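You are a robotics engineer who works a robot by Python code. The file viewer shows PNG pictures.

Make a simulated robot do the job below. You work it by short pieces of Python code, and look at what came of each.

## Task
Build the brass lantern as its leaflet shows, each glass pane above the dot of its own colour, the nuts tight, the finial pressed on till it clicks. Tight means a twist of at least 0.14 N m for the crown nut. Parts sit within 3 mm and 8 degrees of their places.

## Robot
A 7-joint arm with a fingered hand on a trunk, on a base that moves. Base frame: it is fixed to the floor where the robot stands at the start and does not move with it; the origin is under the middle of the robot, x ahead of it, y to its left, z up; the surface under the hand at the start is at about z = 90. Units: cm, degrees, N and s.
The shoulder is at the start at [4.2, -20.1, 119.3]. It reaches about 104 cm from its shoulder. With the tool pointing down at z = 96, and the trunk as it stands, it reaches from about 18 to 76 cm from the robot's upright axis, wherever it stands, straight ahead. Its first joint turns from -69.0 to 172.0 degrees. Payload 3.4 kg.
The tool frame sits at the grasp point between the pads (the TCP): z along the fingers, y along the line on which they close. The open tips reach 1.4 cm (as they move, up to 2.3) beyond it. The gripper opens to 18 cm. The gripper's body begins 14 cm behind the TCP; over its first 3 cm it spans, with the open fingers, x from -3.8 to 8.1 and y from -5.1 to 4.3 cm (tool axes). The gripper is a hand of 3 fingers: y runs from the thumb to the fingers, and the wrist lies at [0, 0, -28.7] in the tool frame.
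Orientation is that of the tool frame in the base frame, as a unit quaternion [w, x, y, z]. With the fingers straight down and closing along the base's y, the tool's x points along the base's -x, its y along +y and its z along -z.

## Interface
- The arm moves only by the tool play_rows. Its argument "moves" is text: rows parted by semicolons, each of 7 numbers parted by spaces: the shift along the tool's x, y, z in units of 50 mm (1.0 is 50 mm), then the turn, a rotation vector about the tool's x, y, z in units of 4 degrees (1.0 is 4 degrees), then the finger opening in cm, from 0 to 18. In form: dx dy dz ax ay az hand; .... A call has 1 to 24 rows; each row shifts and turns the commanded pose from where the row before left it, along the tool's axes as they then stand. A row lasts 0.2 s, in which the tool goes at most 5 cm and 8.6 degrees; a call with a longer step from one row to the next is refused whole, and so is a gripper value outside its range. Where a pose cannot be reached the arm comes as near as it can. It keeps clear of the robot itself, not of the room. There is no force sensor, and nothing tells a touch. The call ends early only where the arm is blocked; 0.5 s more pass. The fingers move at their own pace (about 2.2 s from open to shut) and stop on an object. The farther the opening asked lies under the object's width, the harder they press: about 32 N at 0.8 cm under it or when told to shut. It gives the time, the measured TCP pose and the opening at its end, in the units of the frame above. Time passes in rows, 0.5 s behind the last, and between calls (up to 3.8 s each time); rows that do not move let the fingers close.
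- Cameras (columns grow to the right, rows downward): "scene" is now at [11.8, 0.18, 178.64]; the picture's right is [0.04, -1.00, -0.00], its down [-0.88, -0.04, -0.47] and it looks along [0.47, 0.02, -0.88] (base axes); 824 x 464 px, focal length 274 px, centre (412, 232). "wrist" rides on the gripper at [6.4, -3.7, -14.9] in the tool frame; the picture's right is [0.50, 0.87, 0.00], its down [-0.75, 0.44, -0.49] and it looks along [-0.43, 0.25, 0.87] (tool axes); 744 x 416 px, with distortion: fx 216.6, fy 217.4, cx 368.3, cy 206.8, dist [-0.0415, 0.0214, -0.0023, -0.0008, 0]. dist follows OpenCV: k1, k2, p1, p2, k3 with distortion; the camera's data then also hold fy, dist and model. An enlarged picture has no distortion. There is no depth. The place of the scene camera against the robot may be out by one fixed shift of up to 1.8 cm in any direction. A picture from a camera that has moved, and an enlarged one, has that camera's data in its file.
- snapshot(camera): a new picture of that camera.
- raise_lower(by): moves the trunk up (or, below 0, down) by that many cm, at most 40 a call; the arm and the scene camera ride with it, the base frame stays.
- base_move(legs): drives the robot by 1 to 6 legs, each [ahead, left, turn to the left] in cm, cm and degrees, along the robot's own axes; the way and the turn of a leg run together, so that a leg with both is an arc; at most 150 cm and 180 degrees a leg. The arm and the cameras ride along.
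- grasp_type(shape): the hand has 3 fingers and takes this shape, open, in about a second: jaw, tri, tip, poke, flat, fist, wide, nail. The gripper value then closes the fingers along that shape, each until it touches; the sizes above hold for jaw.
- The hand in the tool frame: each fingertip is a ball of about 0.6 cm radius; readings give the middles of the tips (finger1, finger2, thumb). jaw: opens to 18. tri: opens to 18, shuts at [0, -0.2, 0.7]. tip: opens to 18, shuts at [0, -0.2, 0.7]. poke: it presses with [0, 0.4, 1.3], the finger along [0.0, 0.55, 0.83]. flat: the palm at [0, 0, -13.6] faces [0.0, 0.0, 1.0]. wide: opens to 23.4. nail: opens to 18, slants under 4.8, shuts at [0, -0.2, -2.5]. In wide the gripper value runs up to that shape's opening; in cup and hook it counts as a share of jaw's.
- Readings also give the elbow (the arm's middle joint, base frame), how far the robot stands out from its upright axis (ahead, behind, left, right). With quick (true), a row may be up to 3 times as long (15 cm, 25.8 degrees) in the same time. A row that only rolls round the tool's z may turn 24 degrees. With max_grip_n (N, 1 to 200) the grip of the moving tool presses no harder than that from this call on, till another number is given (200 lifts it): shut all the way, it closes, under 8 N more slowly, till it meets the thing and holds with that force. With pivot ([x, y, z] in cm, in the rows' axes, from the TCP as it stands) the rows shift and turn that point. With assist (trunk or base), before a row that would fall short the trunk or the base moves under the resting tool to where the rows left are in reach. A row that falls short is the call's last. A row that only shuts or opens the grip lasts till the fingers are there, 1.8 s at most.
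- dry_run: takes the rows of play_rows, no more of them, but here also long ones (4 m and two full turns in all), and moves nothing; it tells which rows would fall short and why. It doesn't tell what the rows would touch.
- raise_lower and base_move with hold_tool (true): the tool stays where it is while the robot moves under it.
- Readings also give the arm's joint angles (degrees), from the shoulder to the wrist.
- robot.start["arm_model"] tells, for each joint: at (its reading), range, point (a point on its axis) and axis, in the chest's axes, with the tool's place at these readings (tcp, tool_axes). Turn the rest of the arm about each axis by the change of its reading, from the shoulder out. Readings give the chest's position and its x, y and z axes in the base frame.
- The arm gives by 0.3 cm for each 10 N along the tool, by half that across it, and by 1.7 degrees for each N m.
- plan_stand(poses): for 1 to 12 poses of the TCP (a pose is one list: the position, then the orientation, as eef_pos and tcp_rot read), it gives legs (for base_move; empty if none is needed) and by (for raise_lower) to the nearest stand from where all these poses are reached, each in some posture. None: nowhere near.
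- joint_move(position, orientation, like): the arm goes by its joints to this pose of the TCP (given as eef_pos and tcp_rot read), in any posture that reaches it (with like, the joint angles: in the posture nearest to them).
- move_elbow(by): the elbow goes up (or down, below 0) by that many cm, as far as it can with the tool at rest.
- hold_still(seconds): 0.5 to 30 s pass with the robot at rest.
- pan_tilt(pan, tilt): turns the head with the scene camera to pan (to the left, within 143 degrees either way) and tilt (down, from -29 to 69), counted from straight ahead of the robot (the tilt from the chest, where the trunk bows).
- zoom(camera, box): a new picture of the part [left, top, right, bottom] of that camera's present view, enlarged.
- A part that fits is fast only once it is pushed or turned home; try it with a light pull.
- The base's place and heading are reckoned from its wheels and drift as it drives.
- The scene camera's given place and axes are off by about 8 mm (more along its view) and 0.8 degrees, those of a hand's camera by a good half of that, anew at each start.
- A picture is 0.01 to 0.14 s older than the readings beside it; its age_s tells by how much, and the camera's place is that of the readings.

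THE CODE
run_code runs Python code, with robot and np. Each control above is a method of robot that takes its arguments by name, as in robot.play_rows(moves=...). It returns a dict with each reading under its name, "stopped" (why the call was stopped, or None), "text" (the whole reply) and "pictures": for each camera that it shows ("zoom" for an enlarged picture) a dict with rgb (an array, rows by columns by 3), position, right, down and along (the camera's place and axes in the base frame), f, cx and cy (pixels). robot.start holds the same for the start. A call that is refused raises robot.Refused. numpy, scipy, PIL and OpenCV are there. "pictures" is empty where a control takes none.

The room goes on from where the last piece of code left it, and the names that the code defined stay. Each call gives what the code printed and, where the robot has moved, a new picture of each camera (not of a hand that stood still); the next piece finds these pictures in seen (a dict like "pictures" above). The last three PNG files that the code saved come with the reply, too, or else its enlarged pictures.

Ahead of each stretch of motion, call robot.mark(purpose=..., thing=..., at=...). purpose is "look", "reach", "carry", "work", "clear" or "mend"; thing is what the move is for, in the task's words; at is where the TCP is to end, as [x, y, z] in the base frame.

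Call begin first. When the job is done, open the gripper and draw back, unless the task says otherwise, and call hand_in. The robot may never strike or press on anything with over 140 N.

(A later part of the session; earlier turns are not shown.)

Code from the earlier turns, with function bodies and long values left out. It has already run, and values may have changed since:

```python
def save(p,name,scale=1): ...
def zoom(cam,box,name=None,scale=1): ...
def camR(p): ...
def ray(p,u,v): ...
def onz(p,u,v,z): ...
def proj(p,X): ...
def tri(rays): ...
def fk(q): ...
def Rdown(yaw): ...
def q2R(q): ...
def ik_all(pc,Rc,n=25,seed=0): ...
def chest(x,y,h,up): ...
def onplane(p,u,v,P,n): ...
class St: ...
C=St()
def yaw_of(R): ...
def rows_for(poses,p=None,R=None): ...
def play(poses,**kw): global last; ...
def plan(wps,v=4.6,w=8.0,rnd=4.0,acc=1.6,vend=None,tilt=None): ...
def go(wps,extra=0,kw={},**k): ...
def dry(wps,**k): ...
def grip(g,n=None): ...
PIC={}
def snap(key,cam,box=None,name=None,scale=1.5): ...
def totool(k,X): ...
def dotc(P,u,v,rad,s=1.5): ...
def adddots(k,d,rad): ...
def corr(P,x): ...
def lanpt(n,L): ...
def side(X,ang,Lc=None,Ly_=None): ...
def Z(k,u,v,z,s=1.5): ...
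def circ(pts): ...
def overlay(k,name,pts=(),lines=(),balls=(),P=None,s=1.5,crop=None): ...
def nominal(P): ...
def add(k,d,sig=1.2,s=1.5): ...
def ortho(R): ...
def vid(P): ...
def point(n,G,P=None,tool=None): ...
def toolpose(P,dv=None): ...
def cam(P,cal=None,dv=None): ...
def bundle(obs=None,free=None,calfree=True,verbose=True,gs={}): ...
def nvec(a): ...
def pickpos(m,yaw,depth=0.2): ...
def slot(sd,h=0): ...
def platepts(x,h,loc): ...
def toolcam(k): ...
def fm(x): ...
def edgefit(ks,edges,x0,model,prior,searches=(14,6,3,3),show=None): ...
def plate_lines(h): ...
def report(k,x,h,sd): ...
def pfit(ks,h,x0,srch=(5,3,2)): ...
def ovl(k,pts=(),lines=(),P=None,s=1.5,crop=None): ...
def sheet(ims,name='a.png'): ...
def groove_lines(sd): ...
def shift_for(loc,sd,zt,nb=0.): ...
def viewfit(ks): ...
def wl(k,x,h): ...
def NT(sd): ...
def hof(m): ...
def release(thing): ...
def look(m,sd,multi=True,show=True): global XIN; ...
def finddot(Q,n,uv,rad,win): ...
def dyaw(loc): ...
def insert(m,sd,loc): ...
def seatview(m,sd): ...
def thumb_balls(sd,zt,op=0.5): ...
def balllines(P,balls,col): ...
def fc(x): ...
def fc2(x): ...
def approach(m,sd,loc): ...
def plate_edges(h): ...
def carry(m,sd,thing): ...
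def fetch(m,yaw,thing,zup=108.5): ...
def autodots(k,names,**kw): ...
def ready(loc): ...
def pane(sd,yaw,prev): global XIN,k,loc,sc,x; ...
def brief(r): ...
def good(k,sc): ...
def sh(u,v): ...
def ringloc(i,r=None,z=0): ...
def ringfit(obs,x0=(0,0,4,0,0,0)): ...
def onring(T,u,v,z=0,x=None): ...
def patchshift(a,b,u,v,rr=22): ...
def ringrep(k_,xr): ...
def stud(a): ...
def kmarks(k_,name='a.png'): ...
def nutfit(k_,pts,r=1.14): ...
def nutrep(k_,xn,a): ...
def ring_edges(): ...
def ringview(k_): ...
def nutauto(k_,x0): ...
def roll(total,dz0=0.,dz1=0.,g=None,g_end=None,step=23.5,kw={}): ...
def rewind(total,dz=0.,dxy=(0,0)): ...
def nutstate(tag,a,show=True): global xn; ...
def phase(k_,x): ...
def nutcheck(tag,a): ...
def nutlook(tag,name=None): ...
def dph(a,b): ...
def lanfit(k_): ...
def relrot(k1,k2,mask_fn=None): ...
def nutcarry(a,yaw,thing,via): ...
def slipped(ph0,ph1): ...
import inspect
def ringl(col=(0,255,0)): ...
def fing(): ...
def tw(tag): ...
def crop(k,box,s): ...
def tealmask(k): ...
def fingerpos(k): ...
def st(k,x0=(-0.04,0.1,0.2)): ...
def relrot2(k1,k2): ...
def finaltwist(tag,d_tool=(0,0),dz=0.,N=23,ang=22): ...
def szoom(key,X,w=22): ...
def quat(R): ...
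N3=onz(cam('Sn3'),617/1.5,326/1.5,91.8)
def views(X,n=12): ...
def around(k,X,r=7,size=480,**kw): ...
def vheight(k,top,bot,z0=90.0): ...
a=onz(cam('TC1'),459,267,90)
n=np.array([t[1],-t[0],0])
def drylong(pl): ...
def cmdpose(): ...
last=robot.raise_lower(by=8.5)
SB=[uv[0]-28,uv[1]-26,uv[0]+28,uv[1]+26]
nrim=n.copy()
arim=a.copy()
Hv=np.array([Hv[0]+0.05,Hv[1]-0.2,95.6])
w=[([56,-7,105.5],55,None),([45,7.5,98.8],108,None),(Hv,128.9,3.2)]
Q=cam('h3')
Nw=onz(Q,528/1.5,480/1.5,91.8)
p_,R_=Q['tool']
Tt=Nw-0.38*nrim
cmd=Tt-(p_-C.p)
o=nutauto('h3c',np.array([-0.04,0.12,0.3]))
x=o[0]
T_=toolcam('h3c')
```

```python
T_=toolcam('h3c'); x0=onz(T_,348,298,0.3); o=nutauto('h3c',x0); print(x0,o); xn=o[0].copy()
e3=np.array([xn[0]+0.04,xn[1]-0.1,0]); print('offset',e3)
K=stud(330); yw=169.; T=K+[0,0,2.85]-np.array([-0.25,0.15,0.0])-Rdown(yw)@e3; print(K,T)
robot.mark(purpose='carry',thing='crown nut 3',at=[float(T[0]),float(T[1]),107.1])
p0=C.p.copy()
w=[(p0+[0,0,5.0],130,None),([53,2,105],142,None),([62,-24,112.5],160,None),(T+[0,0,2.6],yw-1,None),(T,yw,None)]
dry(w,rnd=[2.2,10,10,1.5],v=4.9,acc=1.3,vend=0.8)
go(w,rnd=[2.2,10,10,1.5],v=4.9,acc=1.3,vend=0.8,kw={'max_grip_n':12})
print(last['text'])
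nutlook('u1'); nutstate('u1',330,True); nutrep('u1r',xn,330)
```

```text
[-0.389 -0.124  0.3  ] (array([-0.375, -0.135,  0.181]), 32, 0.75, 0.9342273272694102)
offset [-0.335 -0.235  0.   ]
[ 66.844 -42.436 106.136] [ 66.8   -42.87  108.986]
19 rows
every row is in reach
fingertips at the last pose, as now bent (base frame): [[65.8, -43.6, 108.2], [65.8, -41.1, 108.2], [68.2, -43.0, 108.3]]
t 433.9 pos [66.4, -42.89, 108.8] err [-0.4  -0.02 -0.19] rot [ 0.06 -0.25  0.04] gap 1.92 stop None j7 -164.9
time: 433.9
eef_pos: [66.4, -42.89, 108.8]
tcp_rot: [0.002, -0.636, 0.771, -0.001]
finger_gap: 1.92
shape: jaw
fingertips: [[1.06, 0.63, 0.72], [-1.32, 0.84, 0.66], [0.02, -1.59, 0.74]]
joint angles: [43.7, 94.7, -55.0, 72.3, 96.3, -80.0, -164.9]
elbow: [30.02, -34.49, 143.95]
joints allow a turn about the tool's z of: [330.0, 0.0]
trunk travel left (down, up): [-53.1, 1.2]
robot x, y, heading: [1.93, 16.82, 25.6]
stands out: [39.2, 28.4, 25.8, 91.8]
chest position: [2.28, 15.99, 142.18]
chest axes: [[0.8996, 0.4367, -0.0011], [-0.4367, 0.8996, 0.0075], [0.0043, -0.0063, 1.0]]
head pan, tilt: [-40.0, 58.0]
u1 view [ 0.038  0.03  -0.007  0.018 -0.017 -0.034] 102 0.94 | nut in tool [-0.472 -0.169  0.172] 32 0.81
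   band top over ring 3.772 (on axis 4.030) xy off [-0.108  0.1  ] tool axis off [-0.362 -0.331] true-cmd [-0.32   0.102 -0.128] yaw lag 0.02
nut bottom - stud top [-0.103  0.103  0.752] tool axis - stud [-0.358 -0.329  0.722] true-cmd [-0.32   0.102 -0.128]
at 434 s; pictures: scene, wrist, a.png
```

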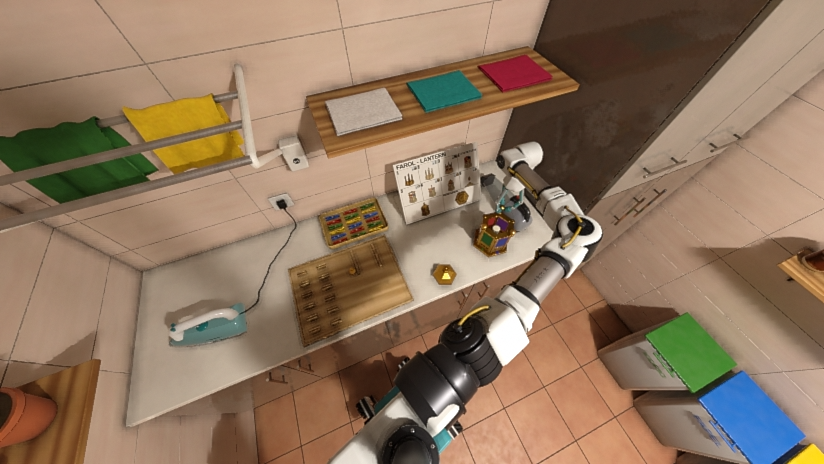

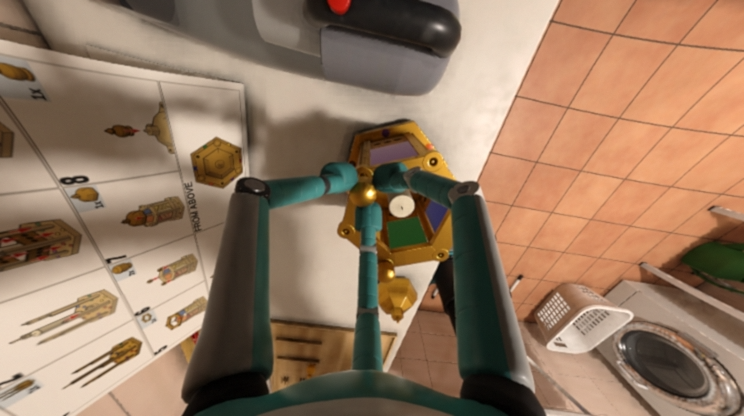

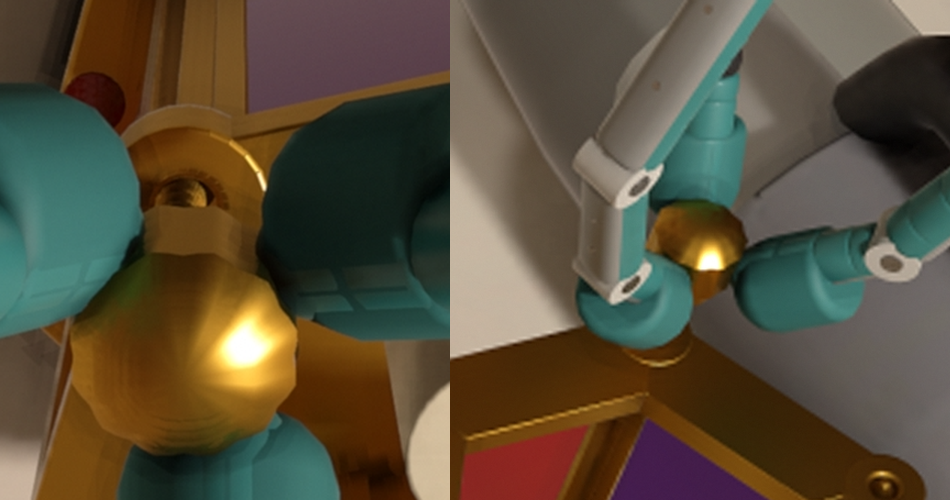

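```python
snap('u1z','wrist',[345,168,387,208])
ims=[]
for k,x0 in (('h3b',(-0.39,-0.27,0.3)),('h3c',(-0.39,-0.124,0.3)),('u1a',(-0.5,-0.14,0.28)),('m1a',(-0.06,0.16,0.18))):
    x=nutauto(k,np.array(x0))[0]; ph=phase(k,x); T_=toolcam(k); print(k,x,ph[:2])
    L=[]
    for b in np.arange(ph[1],360,30):
        if -100<((b+180)%360-180)<40: L.append(([x+1.16*nvec(b),x+1.16*nvec(b)+[0,0,1.15]],(0,255,255)))
    uv=proj(T_,x)[0]*2.0
    ims.append(ovl(k,P=T_,s=2.0,lines=L,crop=(int(uv[0]-185),int(uv[1]-250),int(uv[0]+185),int(uv[1]+170))))
sheet(ims,'a.png'); sheet([ovl('u1z',s=1.5)],'b.png')
```

```text
h3b [-0.379 -0.275  0.277] (np.float32(0.729), np.float64(16.0))
h3c [-0.374 -0.134  0.176] (np.float32(0.738), np.float64(15.0))
u1a [-0.477 -0.168  0.178] (np.float32(0.668), np.float64(15.5))
m1a [-0.055  0.16   0.172] (np.float32(0.675), np.float64(2.5))
at 434 s; pictures: a.png, b.png
```

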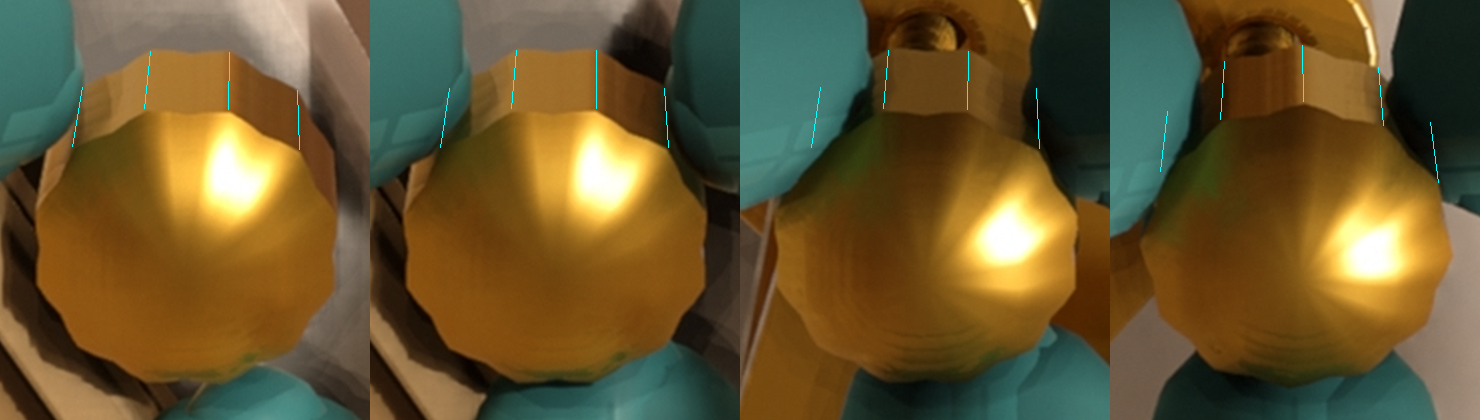

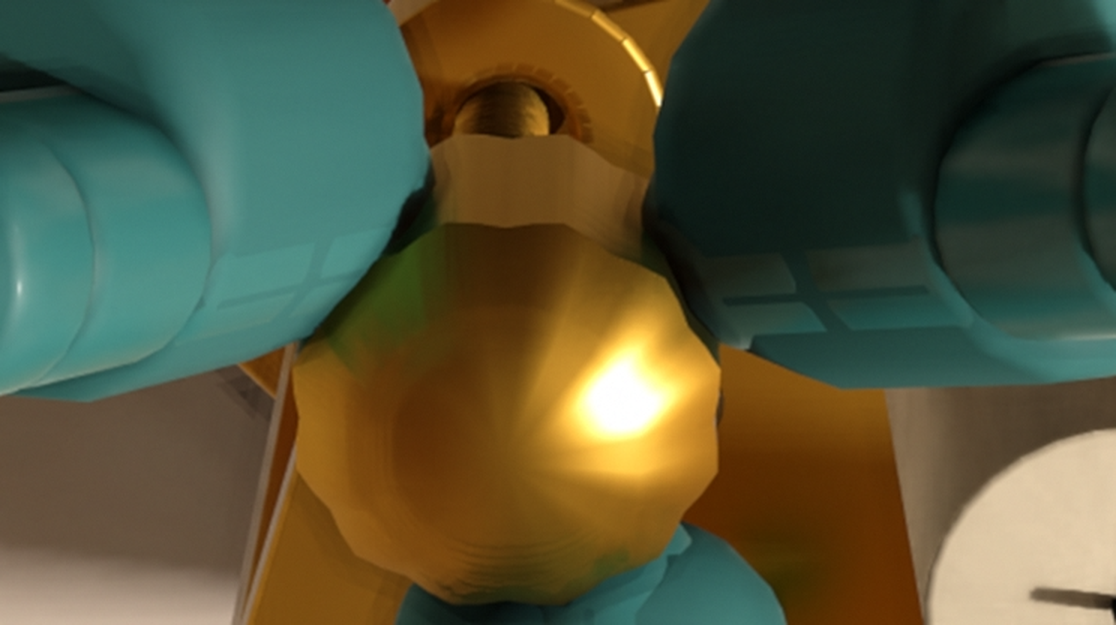

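```python
for k in ['m1r','m2r','m3r','m4r','m5r','m6r','m8r','m9r','m10r','m110r','n2br','n2cr','n2er','n2fr']:
    p_,R_=cam(k)['tool']; print(k,'cmd z %.2f true %.2f'%(PIC[k]['cmd'][0][2],p_[2]),(p_-PIC[k]['cmd'][0]).round(2))
e3=np.array([-0.43,-0.22,0])
try: print(robot.dry_run(moves='0 0 0 0 0 5.8 0; 0 0 0 0 0 5.8 0',pivot=[-0.43,-0.22,0])['text'])
except Exception as ex: print('dry',repr(ex))
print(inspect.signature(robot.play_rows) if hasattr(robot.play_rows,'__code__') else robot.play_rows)
```

```text
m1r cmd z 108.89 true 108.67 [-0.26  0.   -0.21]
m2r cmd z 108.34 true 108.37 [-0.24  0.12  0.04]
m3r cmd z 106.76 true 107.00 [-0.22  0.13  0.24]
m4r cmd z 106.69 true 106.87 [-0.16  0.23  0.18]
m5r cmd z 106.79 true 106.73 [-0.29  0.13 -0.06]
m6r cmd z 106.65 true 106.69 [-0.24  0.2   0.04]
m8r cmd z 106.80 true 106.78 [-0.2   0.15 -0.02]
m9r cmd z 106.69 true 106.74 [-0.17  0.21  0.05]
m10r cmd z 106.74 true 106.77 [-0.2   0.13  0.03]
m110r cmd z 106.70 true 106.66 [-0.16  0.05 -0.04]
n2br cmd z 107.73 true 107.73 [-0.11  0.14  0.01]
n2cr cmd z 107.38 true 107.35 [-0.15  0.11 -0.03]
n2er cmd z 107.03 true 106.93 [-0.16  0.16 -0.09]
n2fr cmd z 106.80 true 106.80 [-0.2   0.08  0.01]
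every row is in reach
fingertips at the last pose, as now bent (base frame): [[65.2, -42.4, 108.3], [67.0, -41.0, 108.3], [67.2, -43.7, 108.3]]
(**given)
at 434 s; pictures: scene, wrist
```

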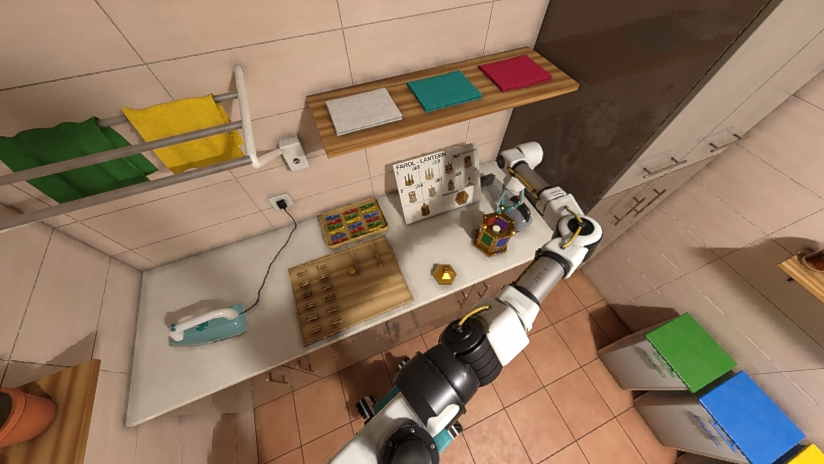

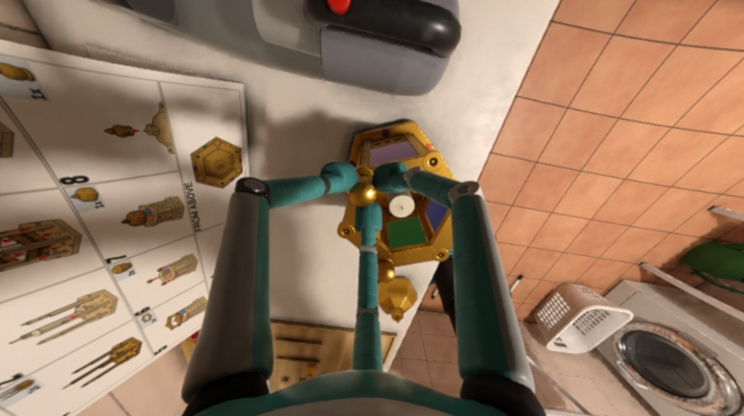

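```python
p0=C.p.copy(); t_=p0+[0.06,-0.045,0]
go([(np.array([t_[0],t_[1],108.5]),None,None),(np.array([t_[0],t_[1],106.92]),None,None)],rnd=0.1,v=0.6,acc=0.35,vend=0.25)
nutlook('u2'); nutstate('u2',330,True); nutrep('u2r',xn,330); st('u2',xn); fing()
```

```text
t 435.2 pos [66.59, -42.69, 107.03] err [-0.27  0.23  0.11] rot [ 0.06 -0.25  0.04] gap 1.97 stop None j7 -165.2
u2 view [-0.004 -0.038  0.003 -0.01  -0.018  0.036] 89 0.96 | nut in tool [-0.44  -0.185  0.114] 32 0.81
   band top over ring 1.955 (on axis 2.165) xy off [0.039 0.116] tool axis off [-0.224 -0.28 ] true-cmd [-0.242  0.197  0.063] yaw lag 0.12
nut bottom - stud top [ 0.045  0.12  -1.065] tool axis - stud [-0.219 -0.277 -1.153] true-cmd [-0.242  0.197  0.063]
   u2 x [-0.433 -0.189  0.099] phase 15.0 world phase 4.0 [372, 127, 123, 314, 397]
   gap 1.97 ang [ 30.7 147.5 -89.3] r [1.23 1.56 1.59] tang -0.03
at 435 s; pictures: scene, wrist, a.png
```

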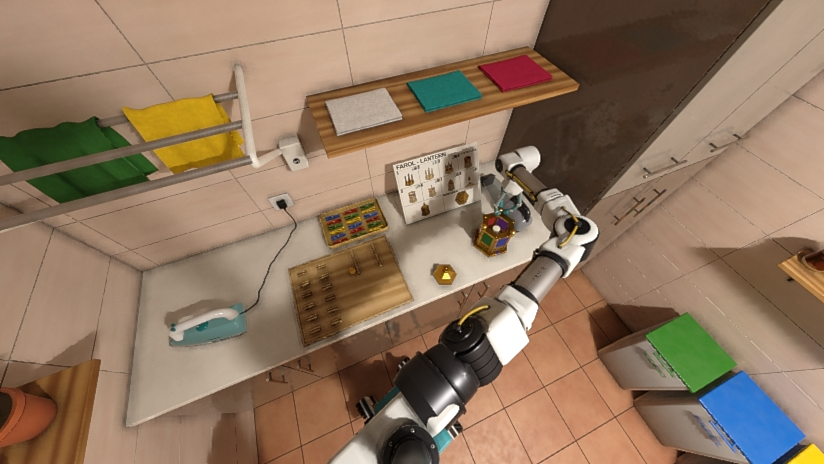

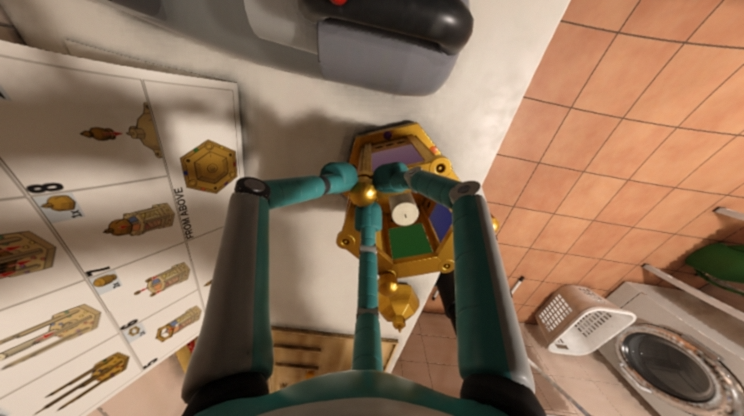

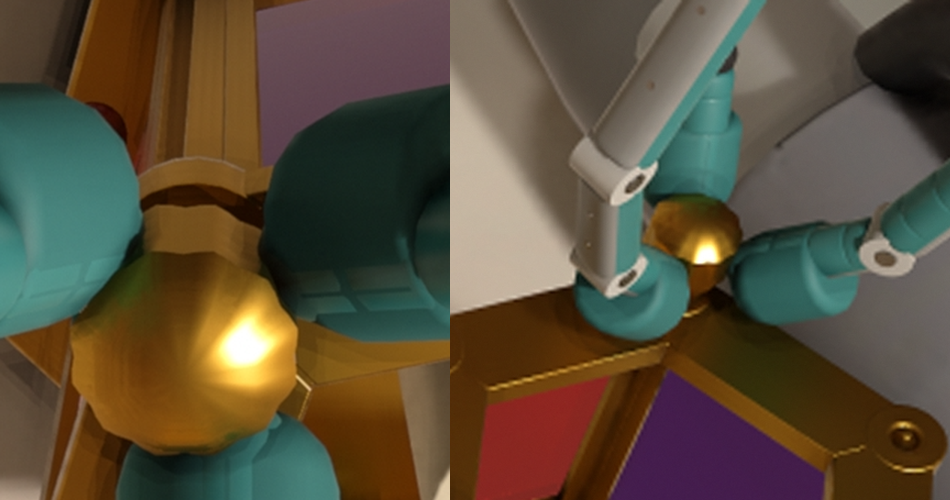

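```python
def rollp(total,e,dz0=0.,dz1=0.,step=23.5):
    global last
    n_=max(1,int(np.ceil((abs(total)-step)/step))); s_=np.array([0.5]+[1]*n_+[0.5]); s_=s_/s_.sum()*total
    P0=C.p+C.R@e; p=P0.copy(); y=C.yaw; poses=[]
    if dz0: p=p+[0,0,dz0]; poses.append((p,Rdown(y),0))
    for i,d_ in enumerate(s_):
        y+=d_; poses.append((p,Rdown(y),0))
        if dz1 and i==len(s_)//2: p=p+[0,0,dz1]; poses.append((p,Rdown(y),0))
    r=robot.play_rows(moves='; '.join(rows_for(poses,p=P0,R=C.R)),pivot=[float(v) for v in e]); last=r
    C.R=Rdown(y); C.yaw=y; C.p=p-C.R@e; brief(r); return r
e3=np.array([-0.41,-0.21,0])
robot.mark(purpose='work',thing='crown nut 3',at=[float(K[0]),float(K[1]),106.7])
try:
    rollp(-326,e3,dz0=-0.08,dz1=-0.05)
    nutlook('u3'); nutstate('u3',330,True); st('u3',xn); fing(); print(cmdpose()-C.p)
except robot.Refused as ex: print('refused',ex)
```

```text
t 439.1 pos [66.79, -42.84, 106.85] err [-0.32  0.17  0.06] rot [ 0.35 -0.09  0.  ] gap 1.97 stop None j7 160.2
u3 view [0.043 0.003 0.033 0.001 0.001 0.011] 81 0.9 | nut in tool [-0.431 -0.152  0.023] 31 0.71
   band top over ring 1.950 (on axis 2.048) xy off [-0.004  0.069] tool axis off [ 0.025 -0.384] true-cmd [-0.243  0.188  0.097] yaw lag 0.00
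   u3 x [-0.438 -0.148  0.036] phase 13.0 world phase 10.0 [373, 132, 122, 313, 398]
   gap 1.97 ang [ 30.7 147.5 -87.4] r [1.23 1.56 1.54] tang -0.03
[-0.275  0.245 -0.02 ]
at 439 s; pictures: scene, wrist, a.png
```

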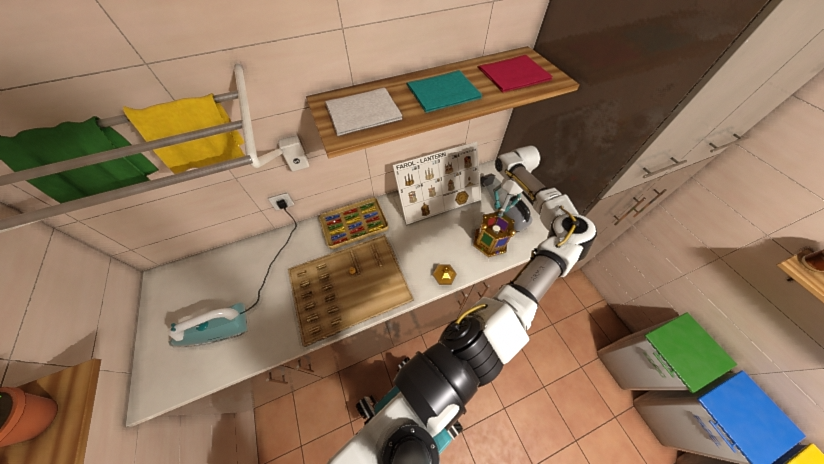

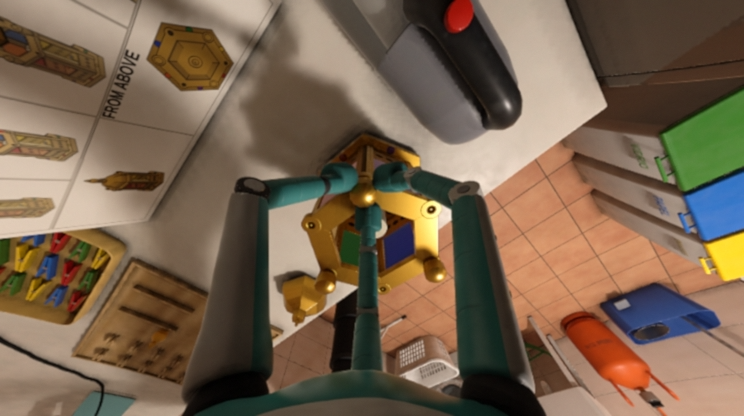

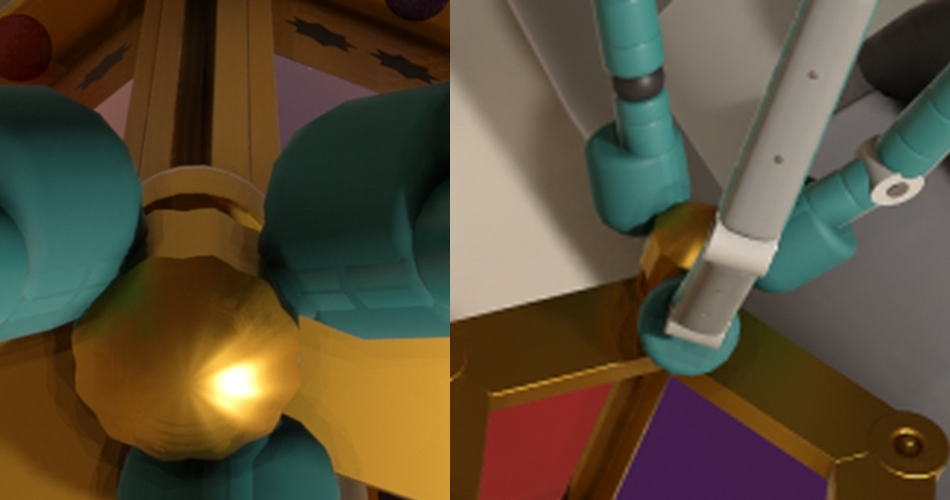

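```python
tg=K[:2]+[0.28,-0.15]; print(tg-C.p[:2])
rewind(326,dz=0.08,dxy=tg-C.p[:2]); grip(0,12)
xn=np.array([-0.04,0.1,0.1]); nutlook('u4'); nutstate('u4',330,False); st('u4',xn); fing()
p_,R_=cam('u4r')['tool']; off=(p_-K)[:2]
if np.linalg.norm(off)<0.16:
    roll(-326,dz0=-0.06,dz1=-0.05); nutlook('u5'); nutstate('u5',330,True); st('u5',xn); fing()
```

```text
[0.013 0.426]
t 444.0 pos [66.74, -42.23, 107.01] err [-0.38  0.36  0.14] rot [ 0.22 -0.27 -0.03] gap 3.2 stop None j7 -165.1
t 445.4 pos [66.79, -42.27, 107.0] err [-0.33  0.32  0.13] rot [ 0.22 -0.27 -0.12] gap 1.7 stop None j7 -165.0
u4 view [ 0.062 -0.063 -0.098  0.014 -0.021  0.033] 89 0.96 | nut in tool [-0.017  0.111  0.095] 32 0.78
   band top over ring 1.850 (on axis 2.072) xy off [0.024 0.119] tool axis off [0.133 0.084] true-cmd [-0.151  0.23  -0.009] yaw lag -0.07
   u4 x [-0.031  0.123  0.126] phase 9.0 world phase 10.0 [370, 131, 111, 321, 429]
   gap 1.7 ang [ 35.9 149.9 -90. ] r [1.57 1.43 1.41] tang 0.08
t 449.6 pos [66.86, -42.3, 106.79] err [-0.26  0.29  0.03] rot [0.16 0.03 0.  ] gap 1.73 stop None j7 160.9
u5 view [ 0.075 -0.05   0.022  0.005 -0.021  0.   ] 79 0.97 | nut in tool [-0.079  0.146  0.166] 32 0.62
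   band top over ring 1.745 (on axis 1.960) xy off [-0.052  0.1  ] tool axis off [0.113 0.086] true-cmd [-0.167  0.233  0.067] yaw lag -0.01
   u5 x [-0.093  0.151  0.197] phase 4.0 world phase 19.0 [370, 133, 113, 323, 427]
   gap 1.73 ang [ 31.1 149.1 -90. ] r [1.62 1.36 1.41] tang 0.01
at 450 s; pictures: scene, wrist, a.png
```

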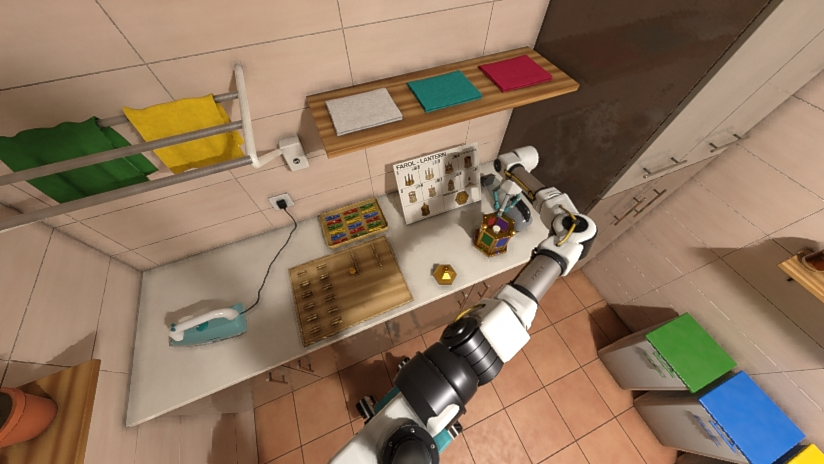

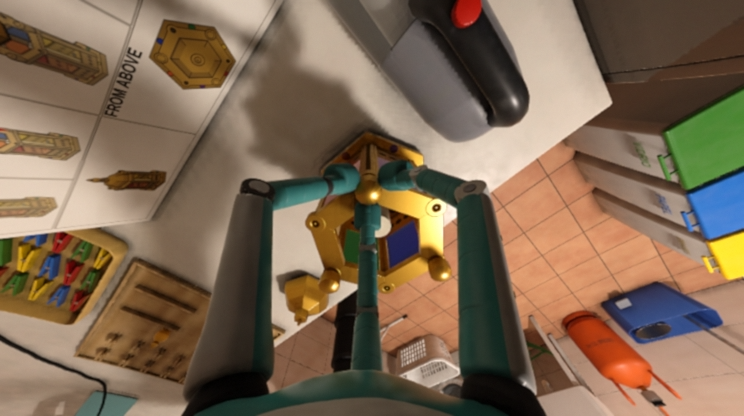

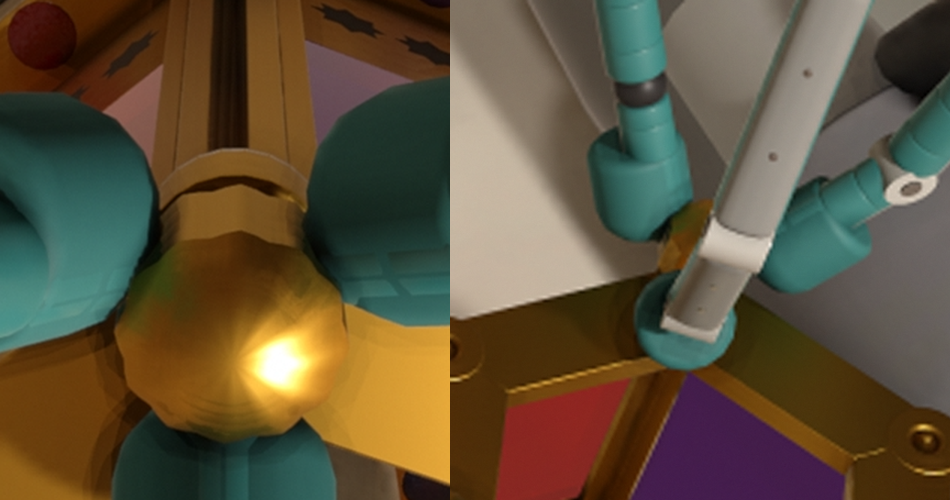

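```python
rewind(326,dz=0.05,dxy=(-0.05,-0.05)); grip(0,11)
nutlook('u6'); nutstate('u6',330,False); st('u6',xn); fing()
roll(-326,dz0=-0.05,dz1=-0.05); nutlook('u7'); nutstate('u7',330,True); st('u7',xn); fing()
```

```text
t 454.4 pos [66.85, -42.32, 106.94] err [-0.22  0.32  0.13] rot [ 0.16 -0.02  0.04] gap 3.16 stop None j7 -165.3
t 455.9 pos [66.88, -42.35, 106.9] err [-0.19  0.29  0.09] rot [ 0.15 -0.18 -0.03] gap 1.86 stop None j7 -165.2
u6 view [-0.05  -0.062 -0.134 -0.008 -0.02  -0.002] 90 1.0 | nut in tool [-0.162  0.066  0.084] 32 0.78
   band top over ring 1.733 (on axis 2.032) xy off [0.035 0.161] tool axis off [ 0.07  -0.009] true-cmd [-0.162  0.189 -0.077] yaw lag -0.03
   u6 x [-0.156  0.062  0.066] phase 1.0 world phase 18.0 [370, 133, 113, 321, 416]
   gap 1.86 ang [ 31.  149.6 -91.7] r [1.32 1.52 1.38] tang 0.01
t 459.9 pos [66.89, -42.38, 106.7] err [-0.18  0.26 -0.01] rot [ 0.25 -0.03  0.  ] gap 1.62 stop None j7 160.7
u7 view [-0.005 -0.055  0.066  0.011 -0.001  0.001] 78 0.95 | nut in tool [-0.203  0.072  0.228] 31 0.9
   band top over ring 1.607 (on axis 1.868) xy off [-0.068  0.114] tool axis off [ 0.077 -0.042] true-cmd [-0.153  0.155  0.04 ] yaw lag -0.07
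   u7 x [-0.209  0.076  0.24 ] phase 29.0 world phase 24.0 [366, 132, 113, 318, 417]
   gap 1.62 ang [ 31.  150.5 -91.1] r [1.32 1.48 1.53] tang 0.02
at 460 s; pictures: scene, wrist, a.png
```

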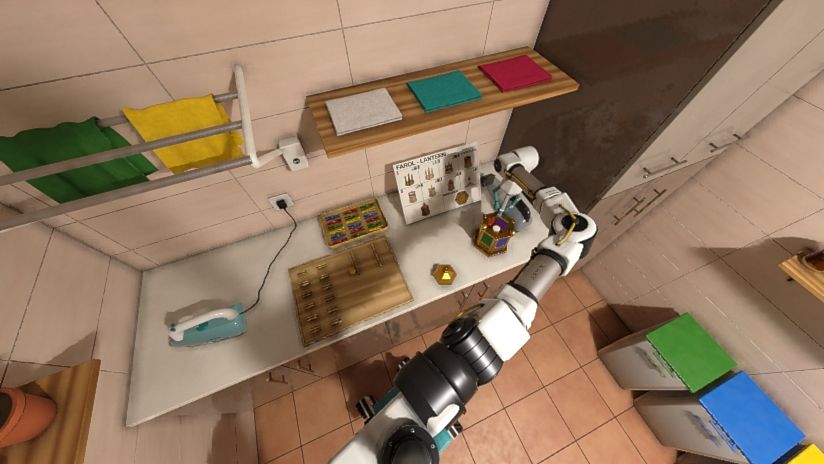

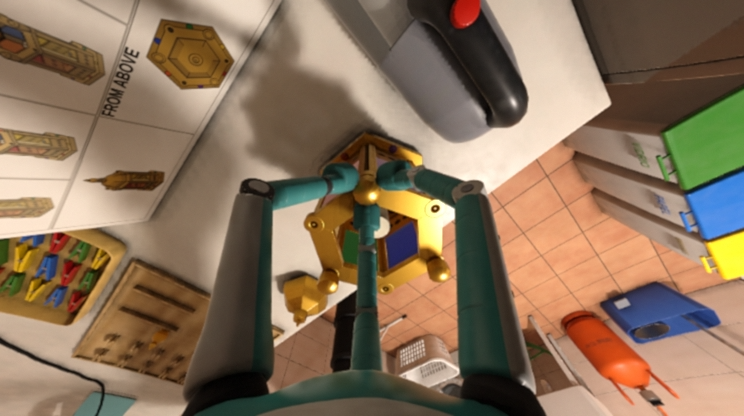

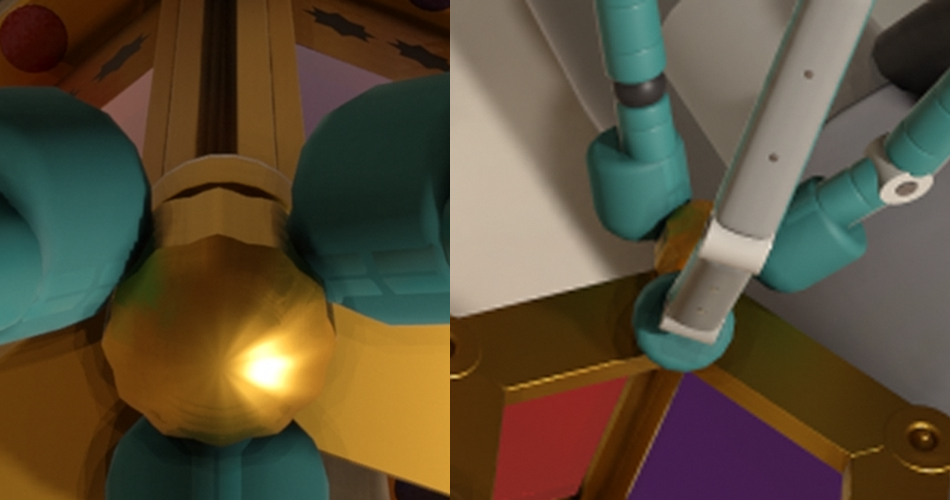

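```python
rewind(200,dz=0.0,dxy=(0.04,0.07)); grip(0,14)
nutlook('u8'); nutstate('u8',330,False); st('u8',xn); fing()
roll(-163,dz0=-0.04); nutlook('u9'); nutstate('u9',330,True); st('u9',xn); fing()
```

```text
t 463.8 pos [66.89, -42.38, 106.67] err [-0.22  0.19 -0.04] rot [ 0.15  0.06 -0.03] gap 3.19 stop None j7 -39.1
t 465.0 pos [66.88, -42.43, 106.64] err [-0.23  0.14 -0.07] rot [ 0.11 -0.05 -0.03] gap 1.9 stop None j7 -39.1
u8 view [ 0.094 -0.099  0.117  0.033  0.054 -0.047] 114 0.9 | nut in tool [-0.067  0.044  0.08 ] 32 0.62
   band top over ring 1.737 (on axis 2.263) xy off [ 0.241 -0.055] tool axis off [ 0.163 -0.034] true-cmd [-0.107  0.095  0.023] yaw lag -0.09
   u8 x [-0.046  0.033  0.034] phase 20.0 world phase 23.0 [371, 126, 106, 315, 414]
   gap 1.9 ang [ 31.2 147.  -90.8] r [1.54 1.4  1.4 ] tang -0.02
t 467.8 pos [66.76, -42.33, 106.63] err [-0.35  0.24 -0.04] rot [ 0.19 -0.17 -0.02] gap 1.91 stop None j7 123.9
u9 view [ 0.041 -0.048  0.021 -0.017 -0.055 -0.008] 76 0.97 | nut in tool [-0.014  0.093 -0.054] 32 0.81
   band top over ring 1.772 (on axis 1.775) xy off [-0.001  0.026] tool axis off [0.059 0.102] true-cmd [-0.212  0.23  -0.035] yaw lag -0.01
   u9 x [-0.013  0.096 -0.052] phase 18.5 world phase 11.5 [373, 137, 109, 321, 418]
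   gap 1.91 ang [ 31.2 147.  -88.3] r [1.54 1.4  1.37] tang -0.02
at 468 s; pictures: scene, wrist, a.png
```

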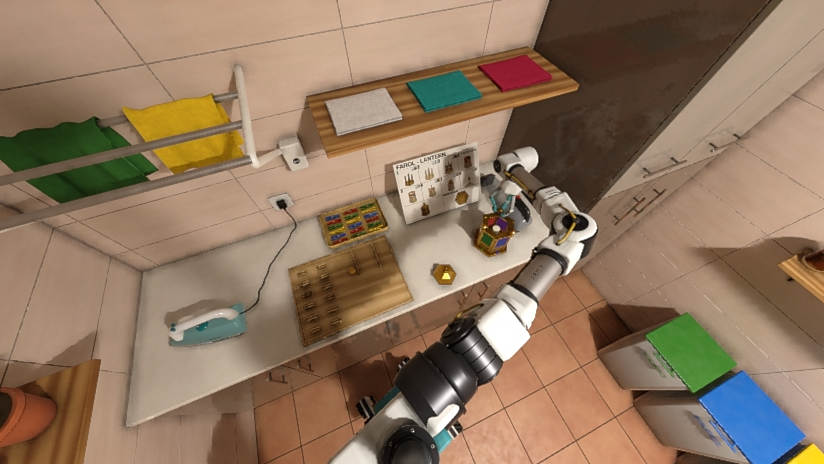

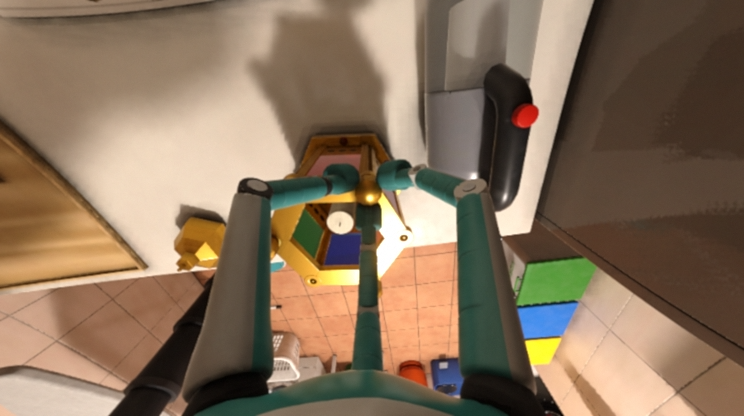

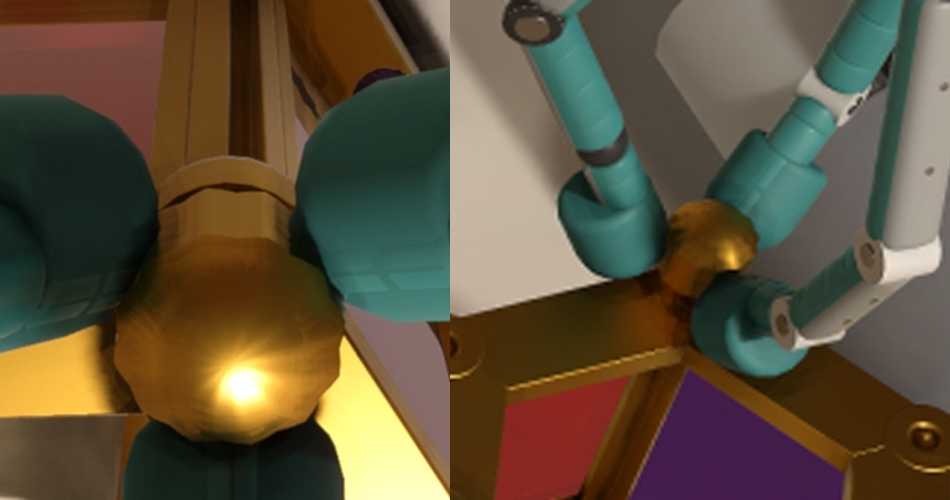

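```python
roll(-38,step=19); nutlook('u10'); nutstate('u10',330,True); st('u10',xn); fing()
```

```text
t 469.0 pos [66.77, -42.33, 106.63] err [-0.34  0.24 -0.04] rot [ 0.25 -0.03  0.02] gap 1.91 stop None j7 161.8
u10 view [ 0.028 -0.068  0.076  0.023 -0.014  0.035] 82 0.93 | nut in tool [-0.073  0.097  0.112] 32 0.62
   band top over ring 1.639 (on axis 1.805) xy off [-0.033  0.084] tool axis off [0.084 0.056] true-cmd [-0.186  0.183 -0.003] yaw lag 0.00
   u10 x [-0.086  0.108  0.141] phase 22.5 world phase 29.5 [377, 138, 106, 321, 418]
   gap 1.91 ang [ 31.2 147.  -88.3] r [1.54 1.4  1.37] tang -0.02
at 469 s; pictures: scene, wrist, a.png
```

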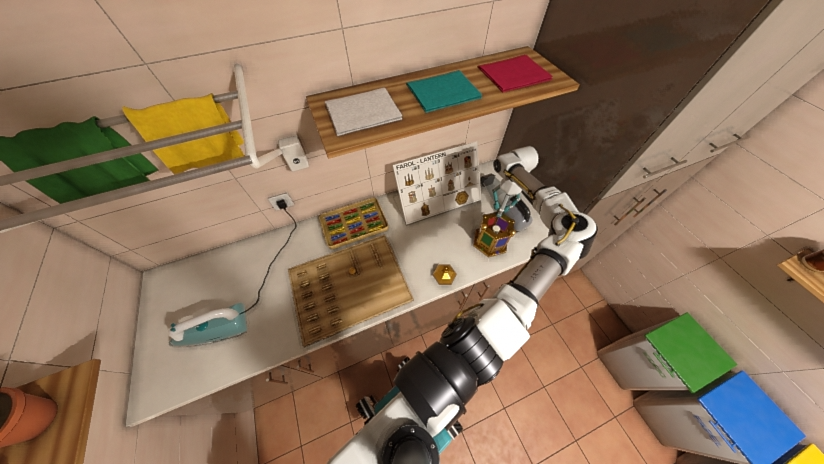

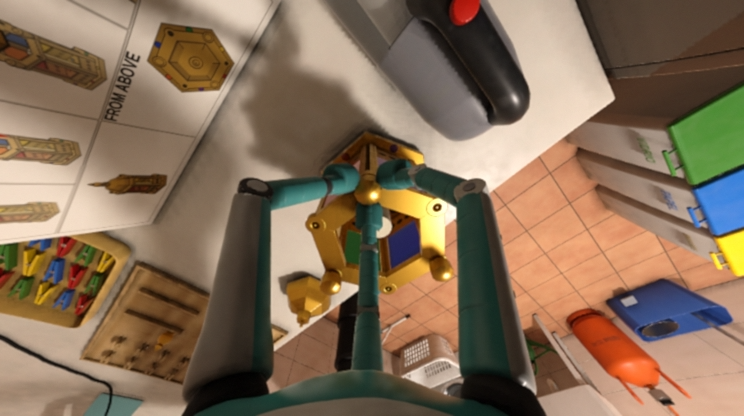

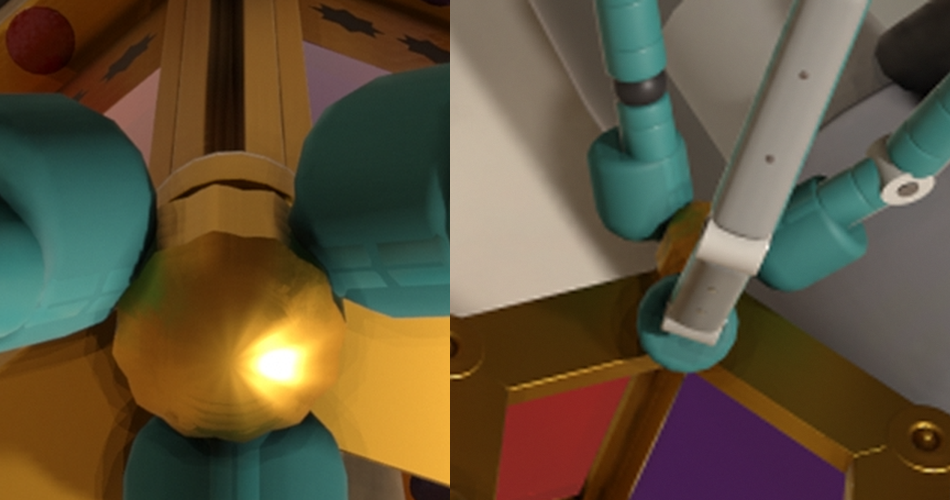

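```python
rewind(246.5,dz=0.08,dxy=(-0.03,-0.04))
nutlook('u11'); nutstate('u11',330,False); st('u11',(-0.02,0.08,0.1))
```

```text
t 473.3 pos [66.89, -42.31, 106.58] err [-0.19  0.3  -0.17] rot [ 0.34 -0.35  0.01] gap 3.23 stop None j7 -84.9
u11 view [ 0.073  0.004  0.084  0.044  0.026 -0.006] 132 0.97 | nut in tool [-0.127  0.019  0.191] 32 0.69
   band top over ring 1.569 (on axis 2.110) xy off [0.224 0.13 ] tool axis off [0.1   0.118] true-cmd [-0.144  0.284 -0.074] yaw lag 0.04
   u11 x [-0.116  0.015  0.164] phase 28.5 world phase 0.0 [371, 111, 84, 273, 460]
at 473 s; pictures: scene, wrist, 722_zoom.png, 723_zoom.png, 724_zoom.png
```

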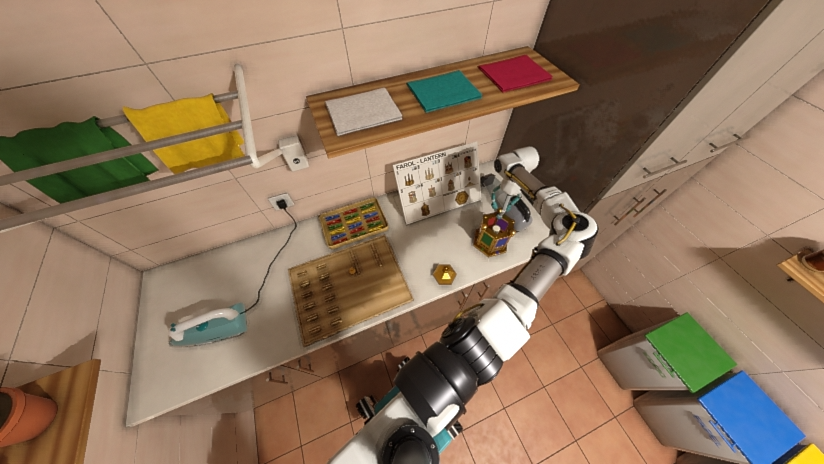

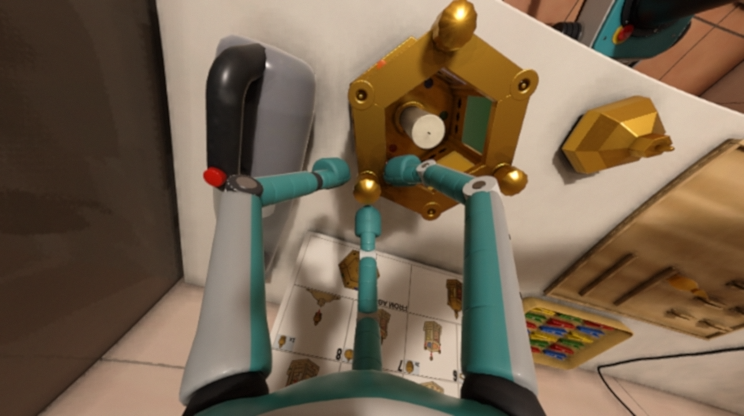

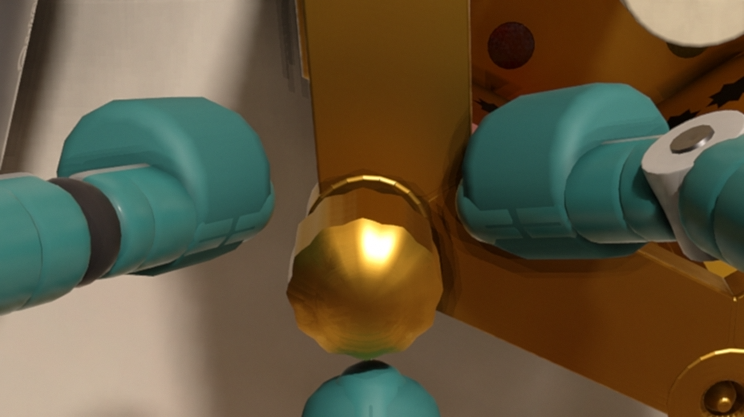

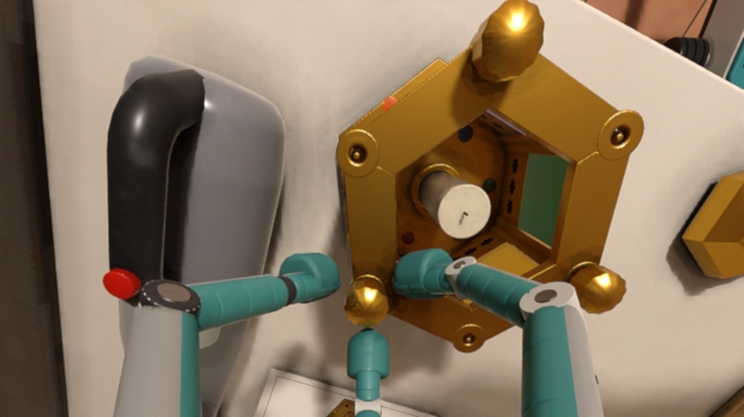

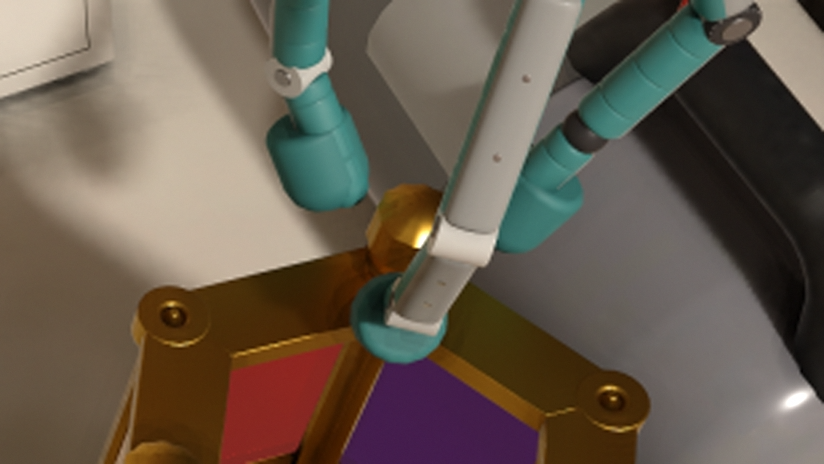

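```python
def twist1(tag,d_tool=(0,0),dz=0.,N=23,ang=22):
    p=C.p+C.R@np.array([d_tool[0],d_tool[1],0])+[0,0,dz]
    play([(p,C.R,3.2),(p,C.R,0)],max_grip_n=N); tw(tag+'g'); st(tag+'g')
    y=C.yaw-ang; play([(C.p,Rdown(y),0)]); C.yaw=y
    tw(tag+'l'); snap(tag+'lf','wrist'); st(tag+'l')
    sheet([ovl(tag+'ga',s=1.0),ovl(tag+'la',s=1.0)],'a.png')
def twist2(tag):
    play([(C.p,C.R,3.5)]); tw(tag+'o'); snap(tag+'of','wrist'); st(tag+'o')
    relrot2(tag+'l',tag+'o'); relrot2(tag+'lf',tag+'of')
    snap(tag+'S','scene',SB); print(lanfit(tag+'S'))
twist1('v1',(-0.07,-0.09),0.0,N=24,ang=23)
```

```text
t 474.7 pos [66.87, -42.56, 106.71] err [-0.28  0.14 -0.04] rot [ 0.34 -0.35 -0.1 ] gap 1.73 stop None j7 -85.0
   gap 1.73 ang [ 32.2 147.4 -92. ] r [1.65 1.41 1.17] tang -0.00
   v1g x [-0.081  0.224  0.077] phase 29.0 world phase 29.5 [371, 134, 110, 332, 420]
t 475.5 pos [67.13, -42.74, 106.57] err [-0.02 -0.04 -0.18] rot [ 0.2  -0.16  0.01] gap 1.69 stop None j7 -62.1
   gap 1.69 ang [  9.8 125.7 -92. ] r [1.59 1.35 1.17] tang -0.55
   v1l x [ 0.07   0.017 -0.103] phase 24.5 world phase 11.0 [405, 136, 72, 333, 400]
at 476 s; pictures: scene, wrist, a.png
```

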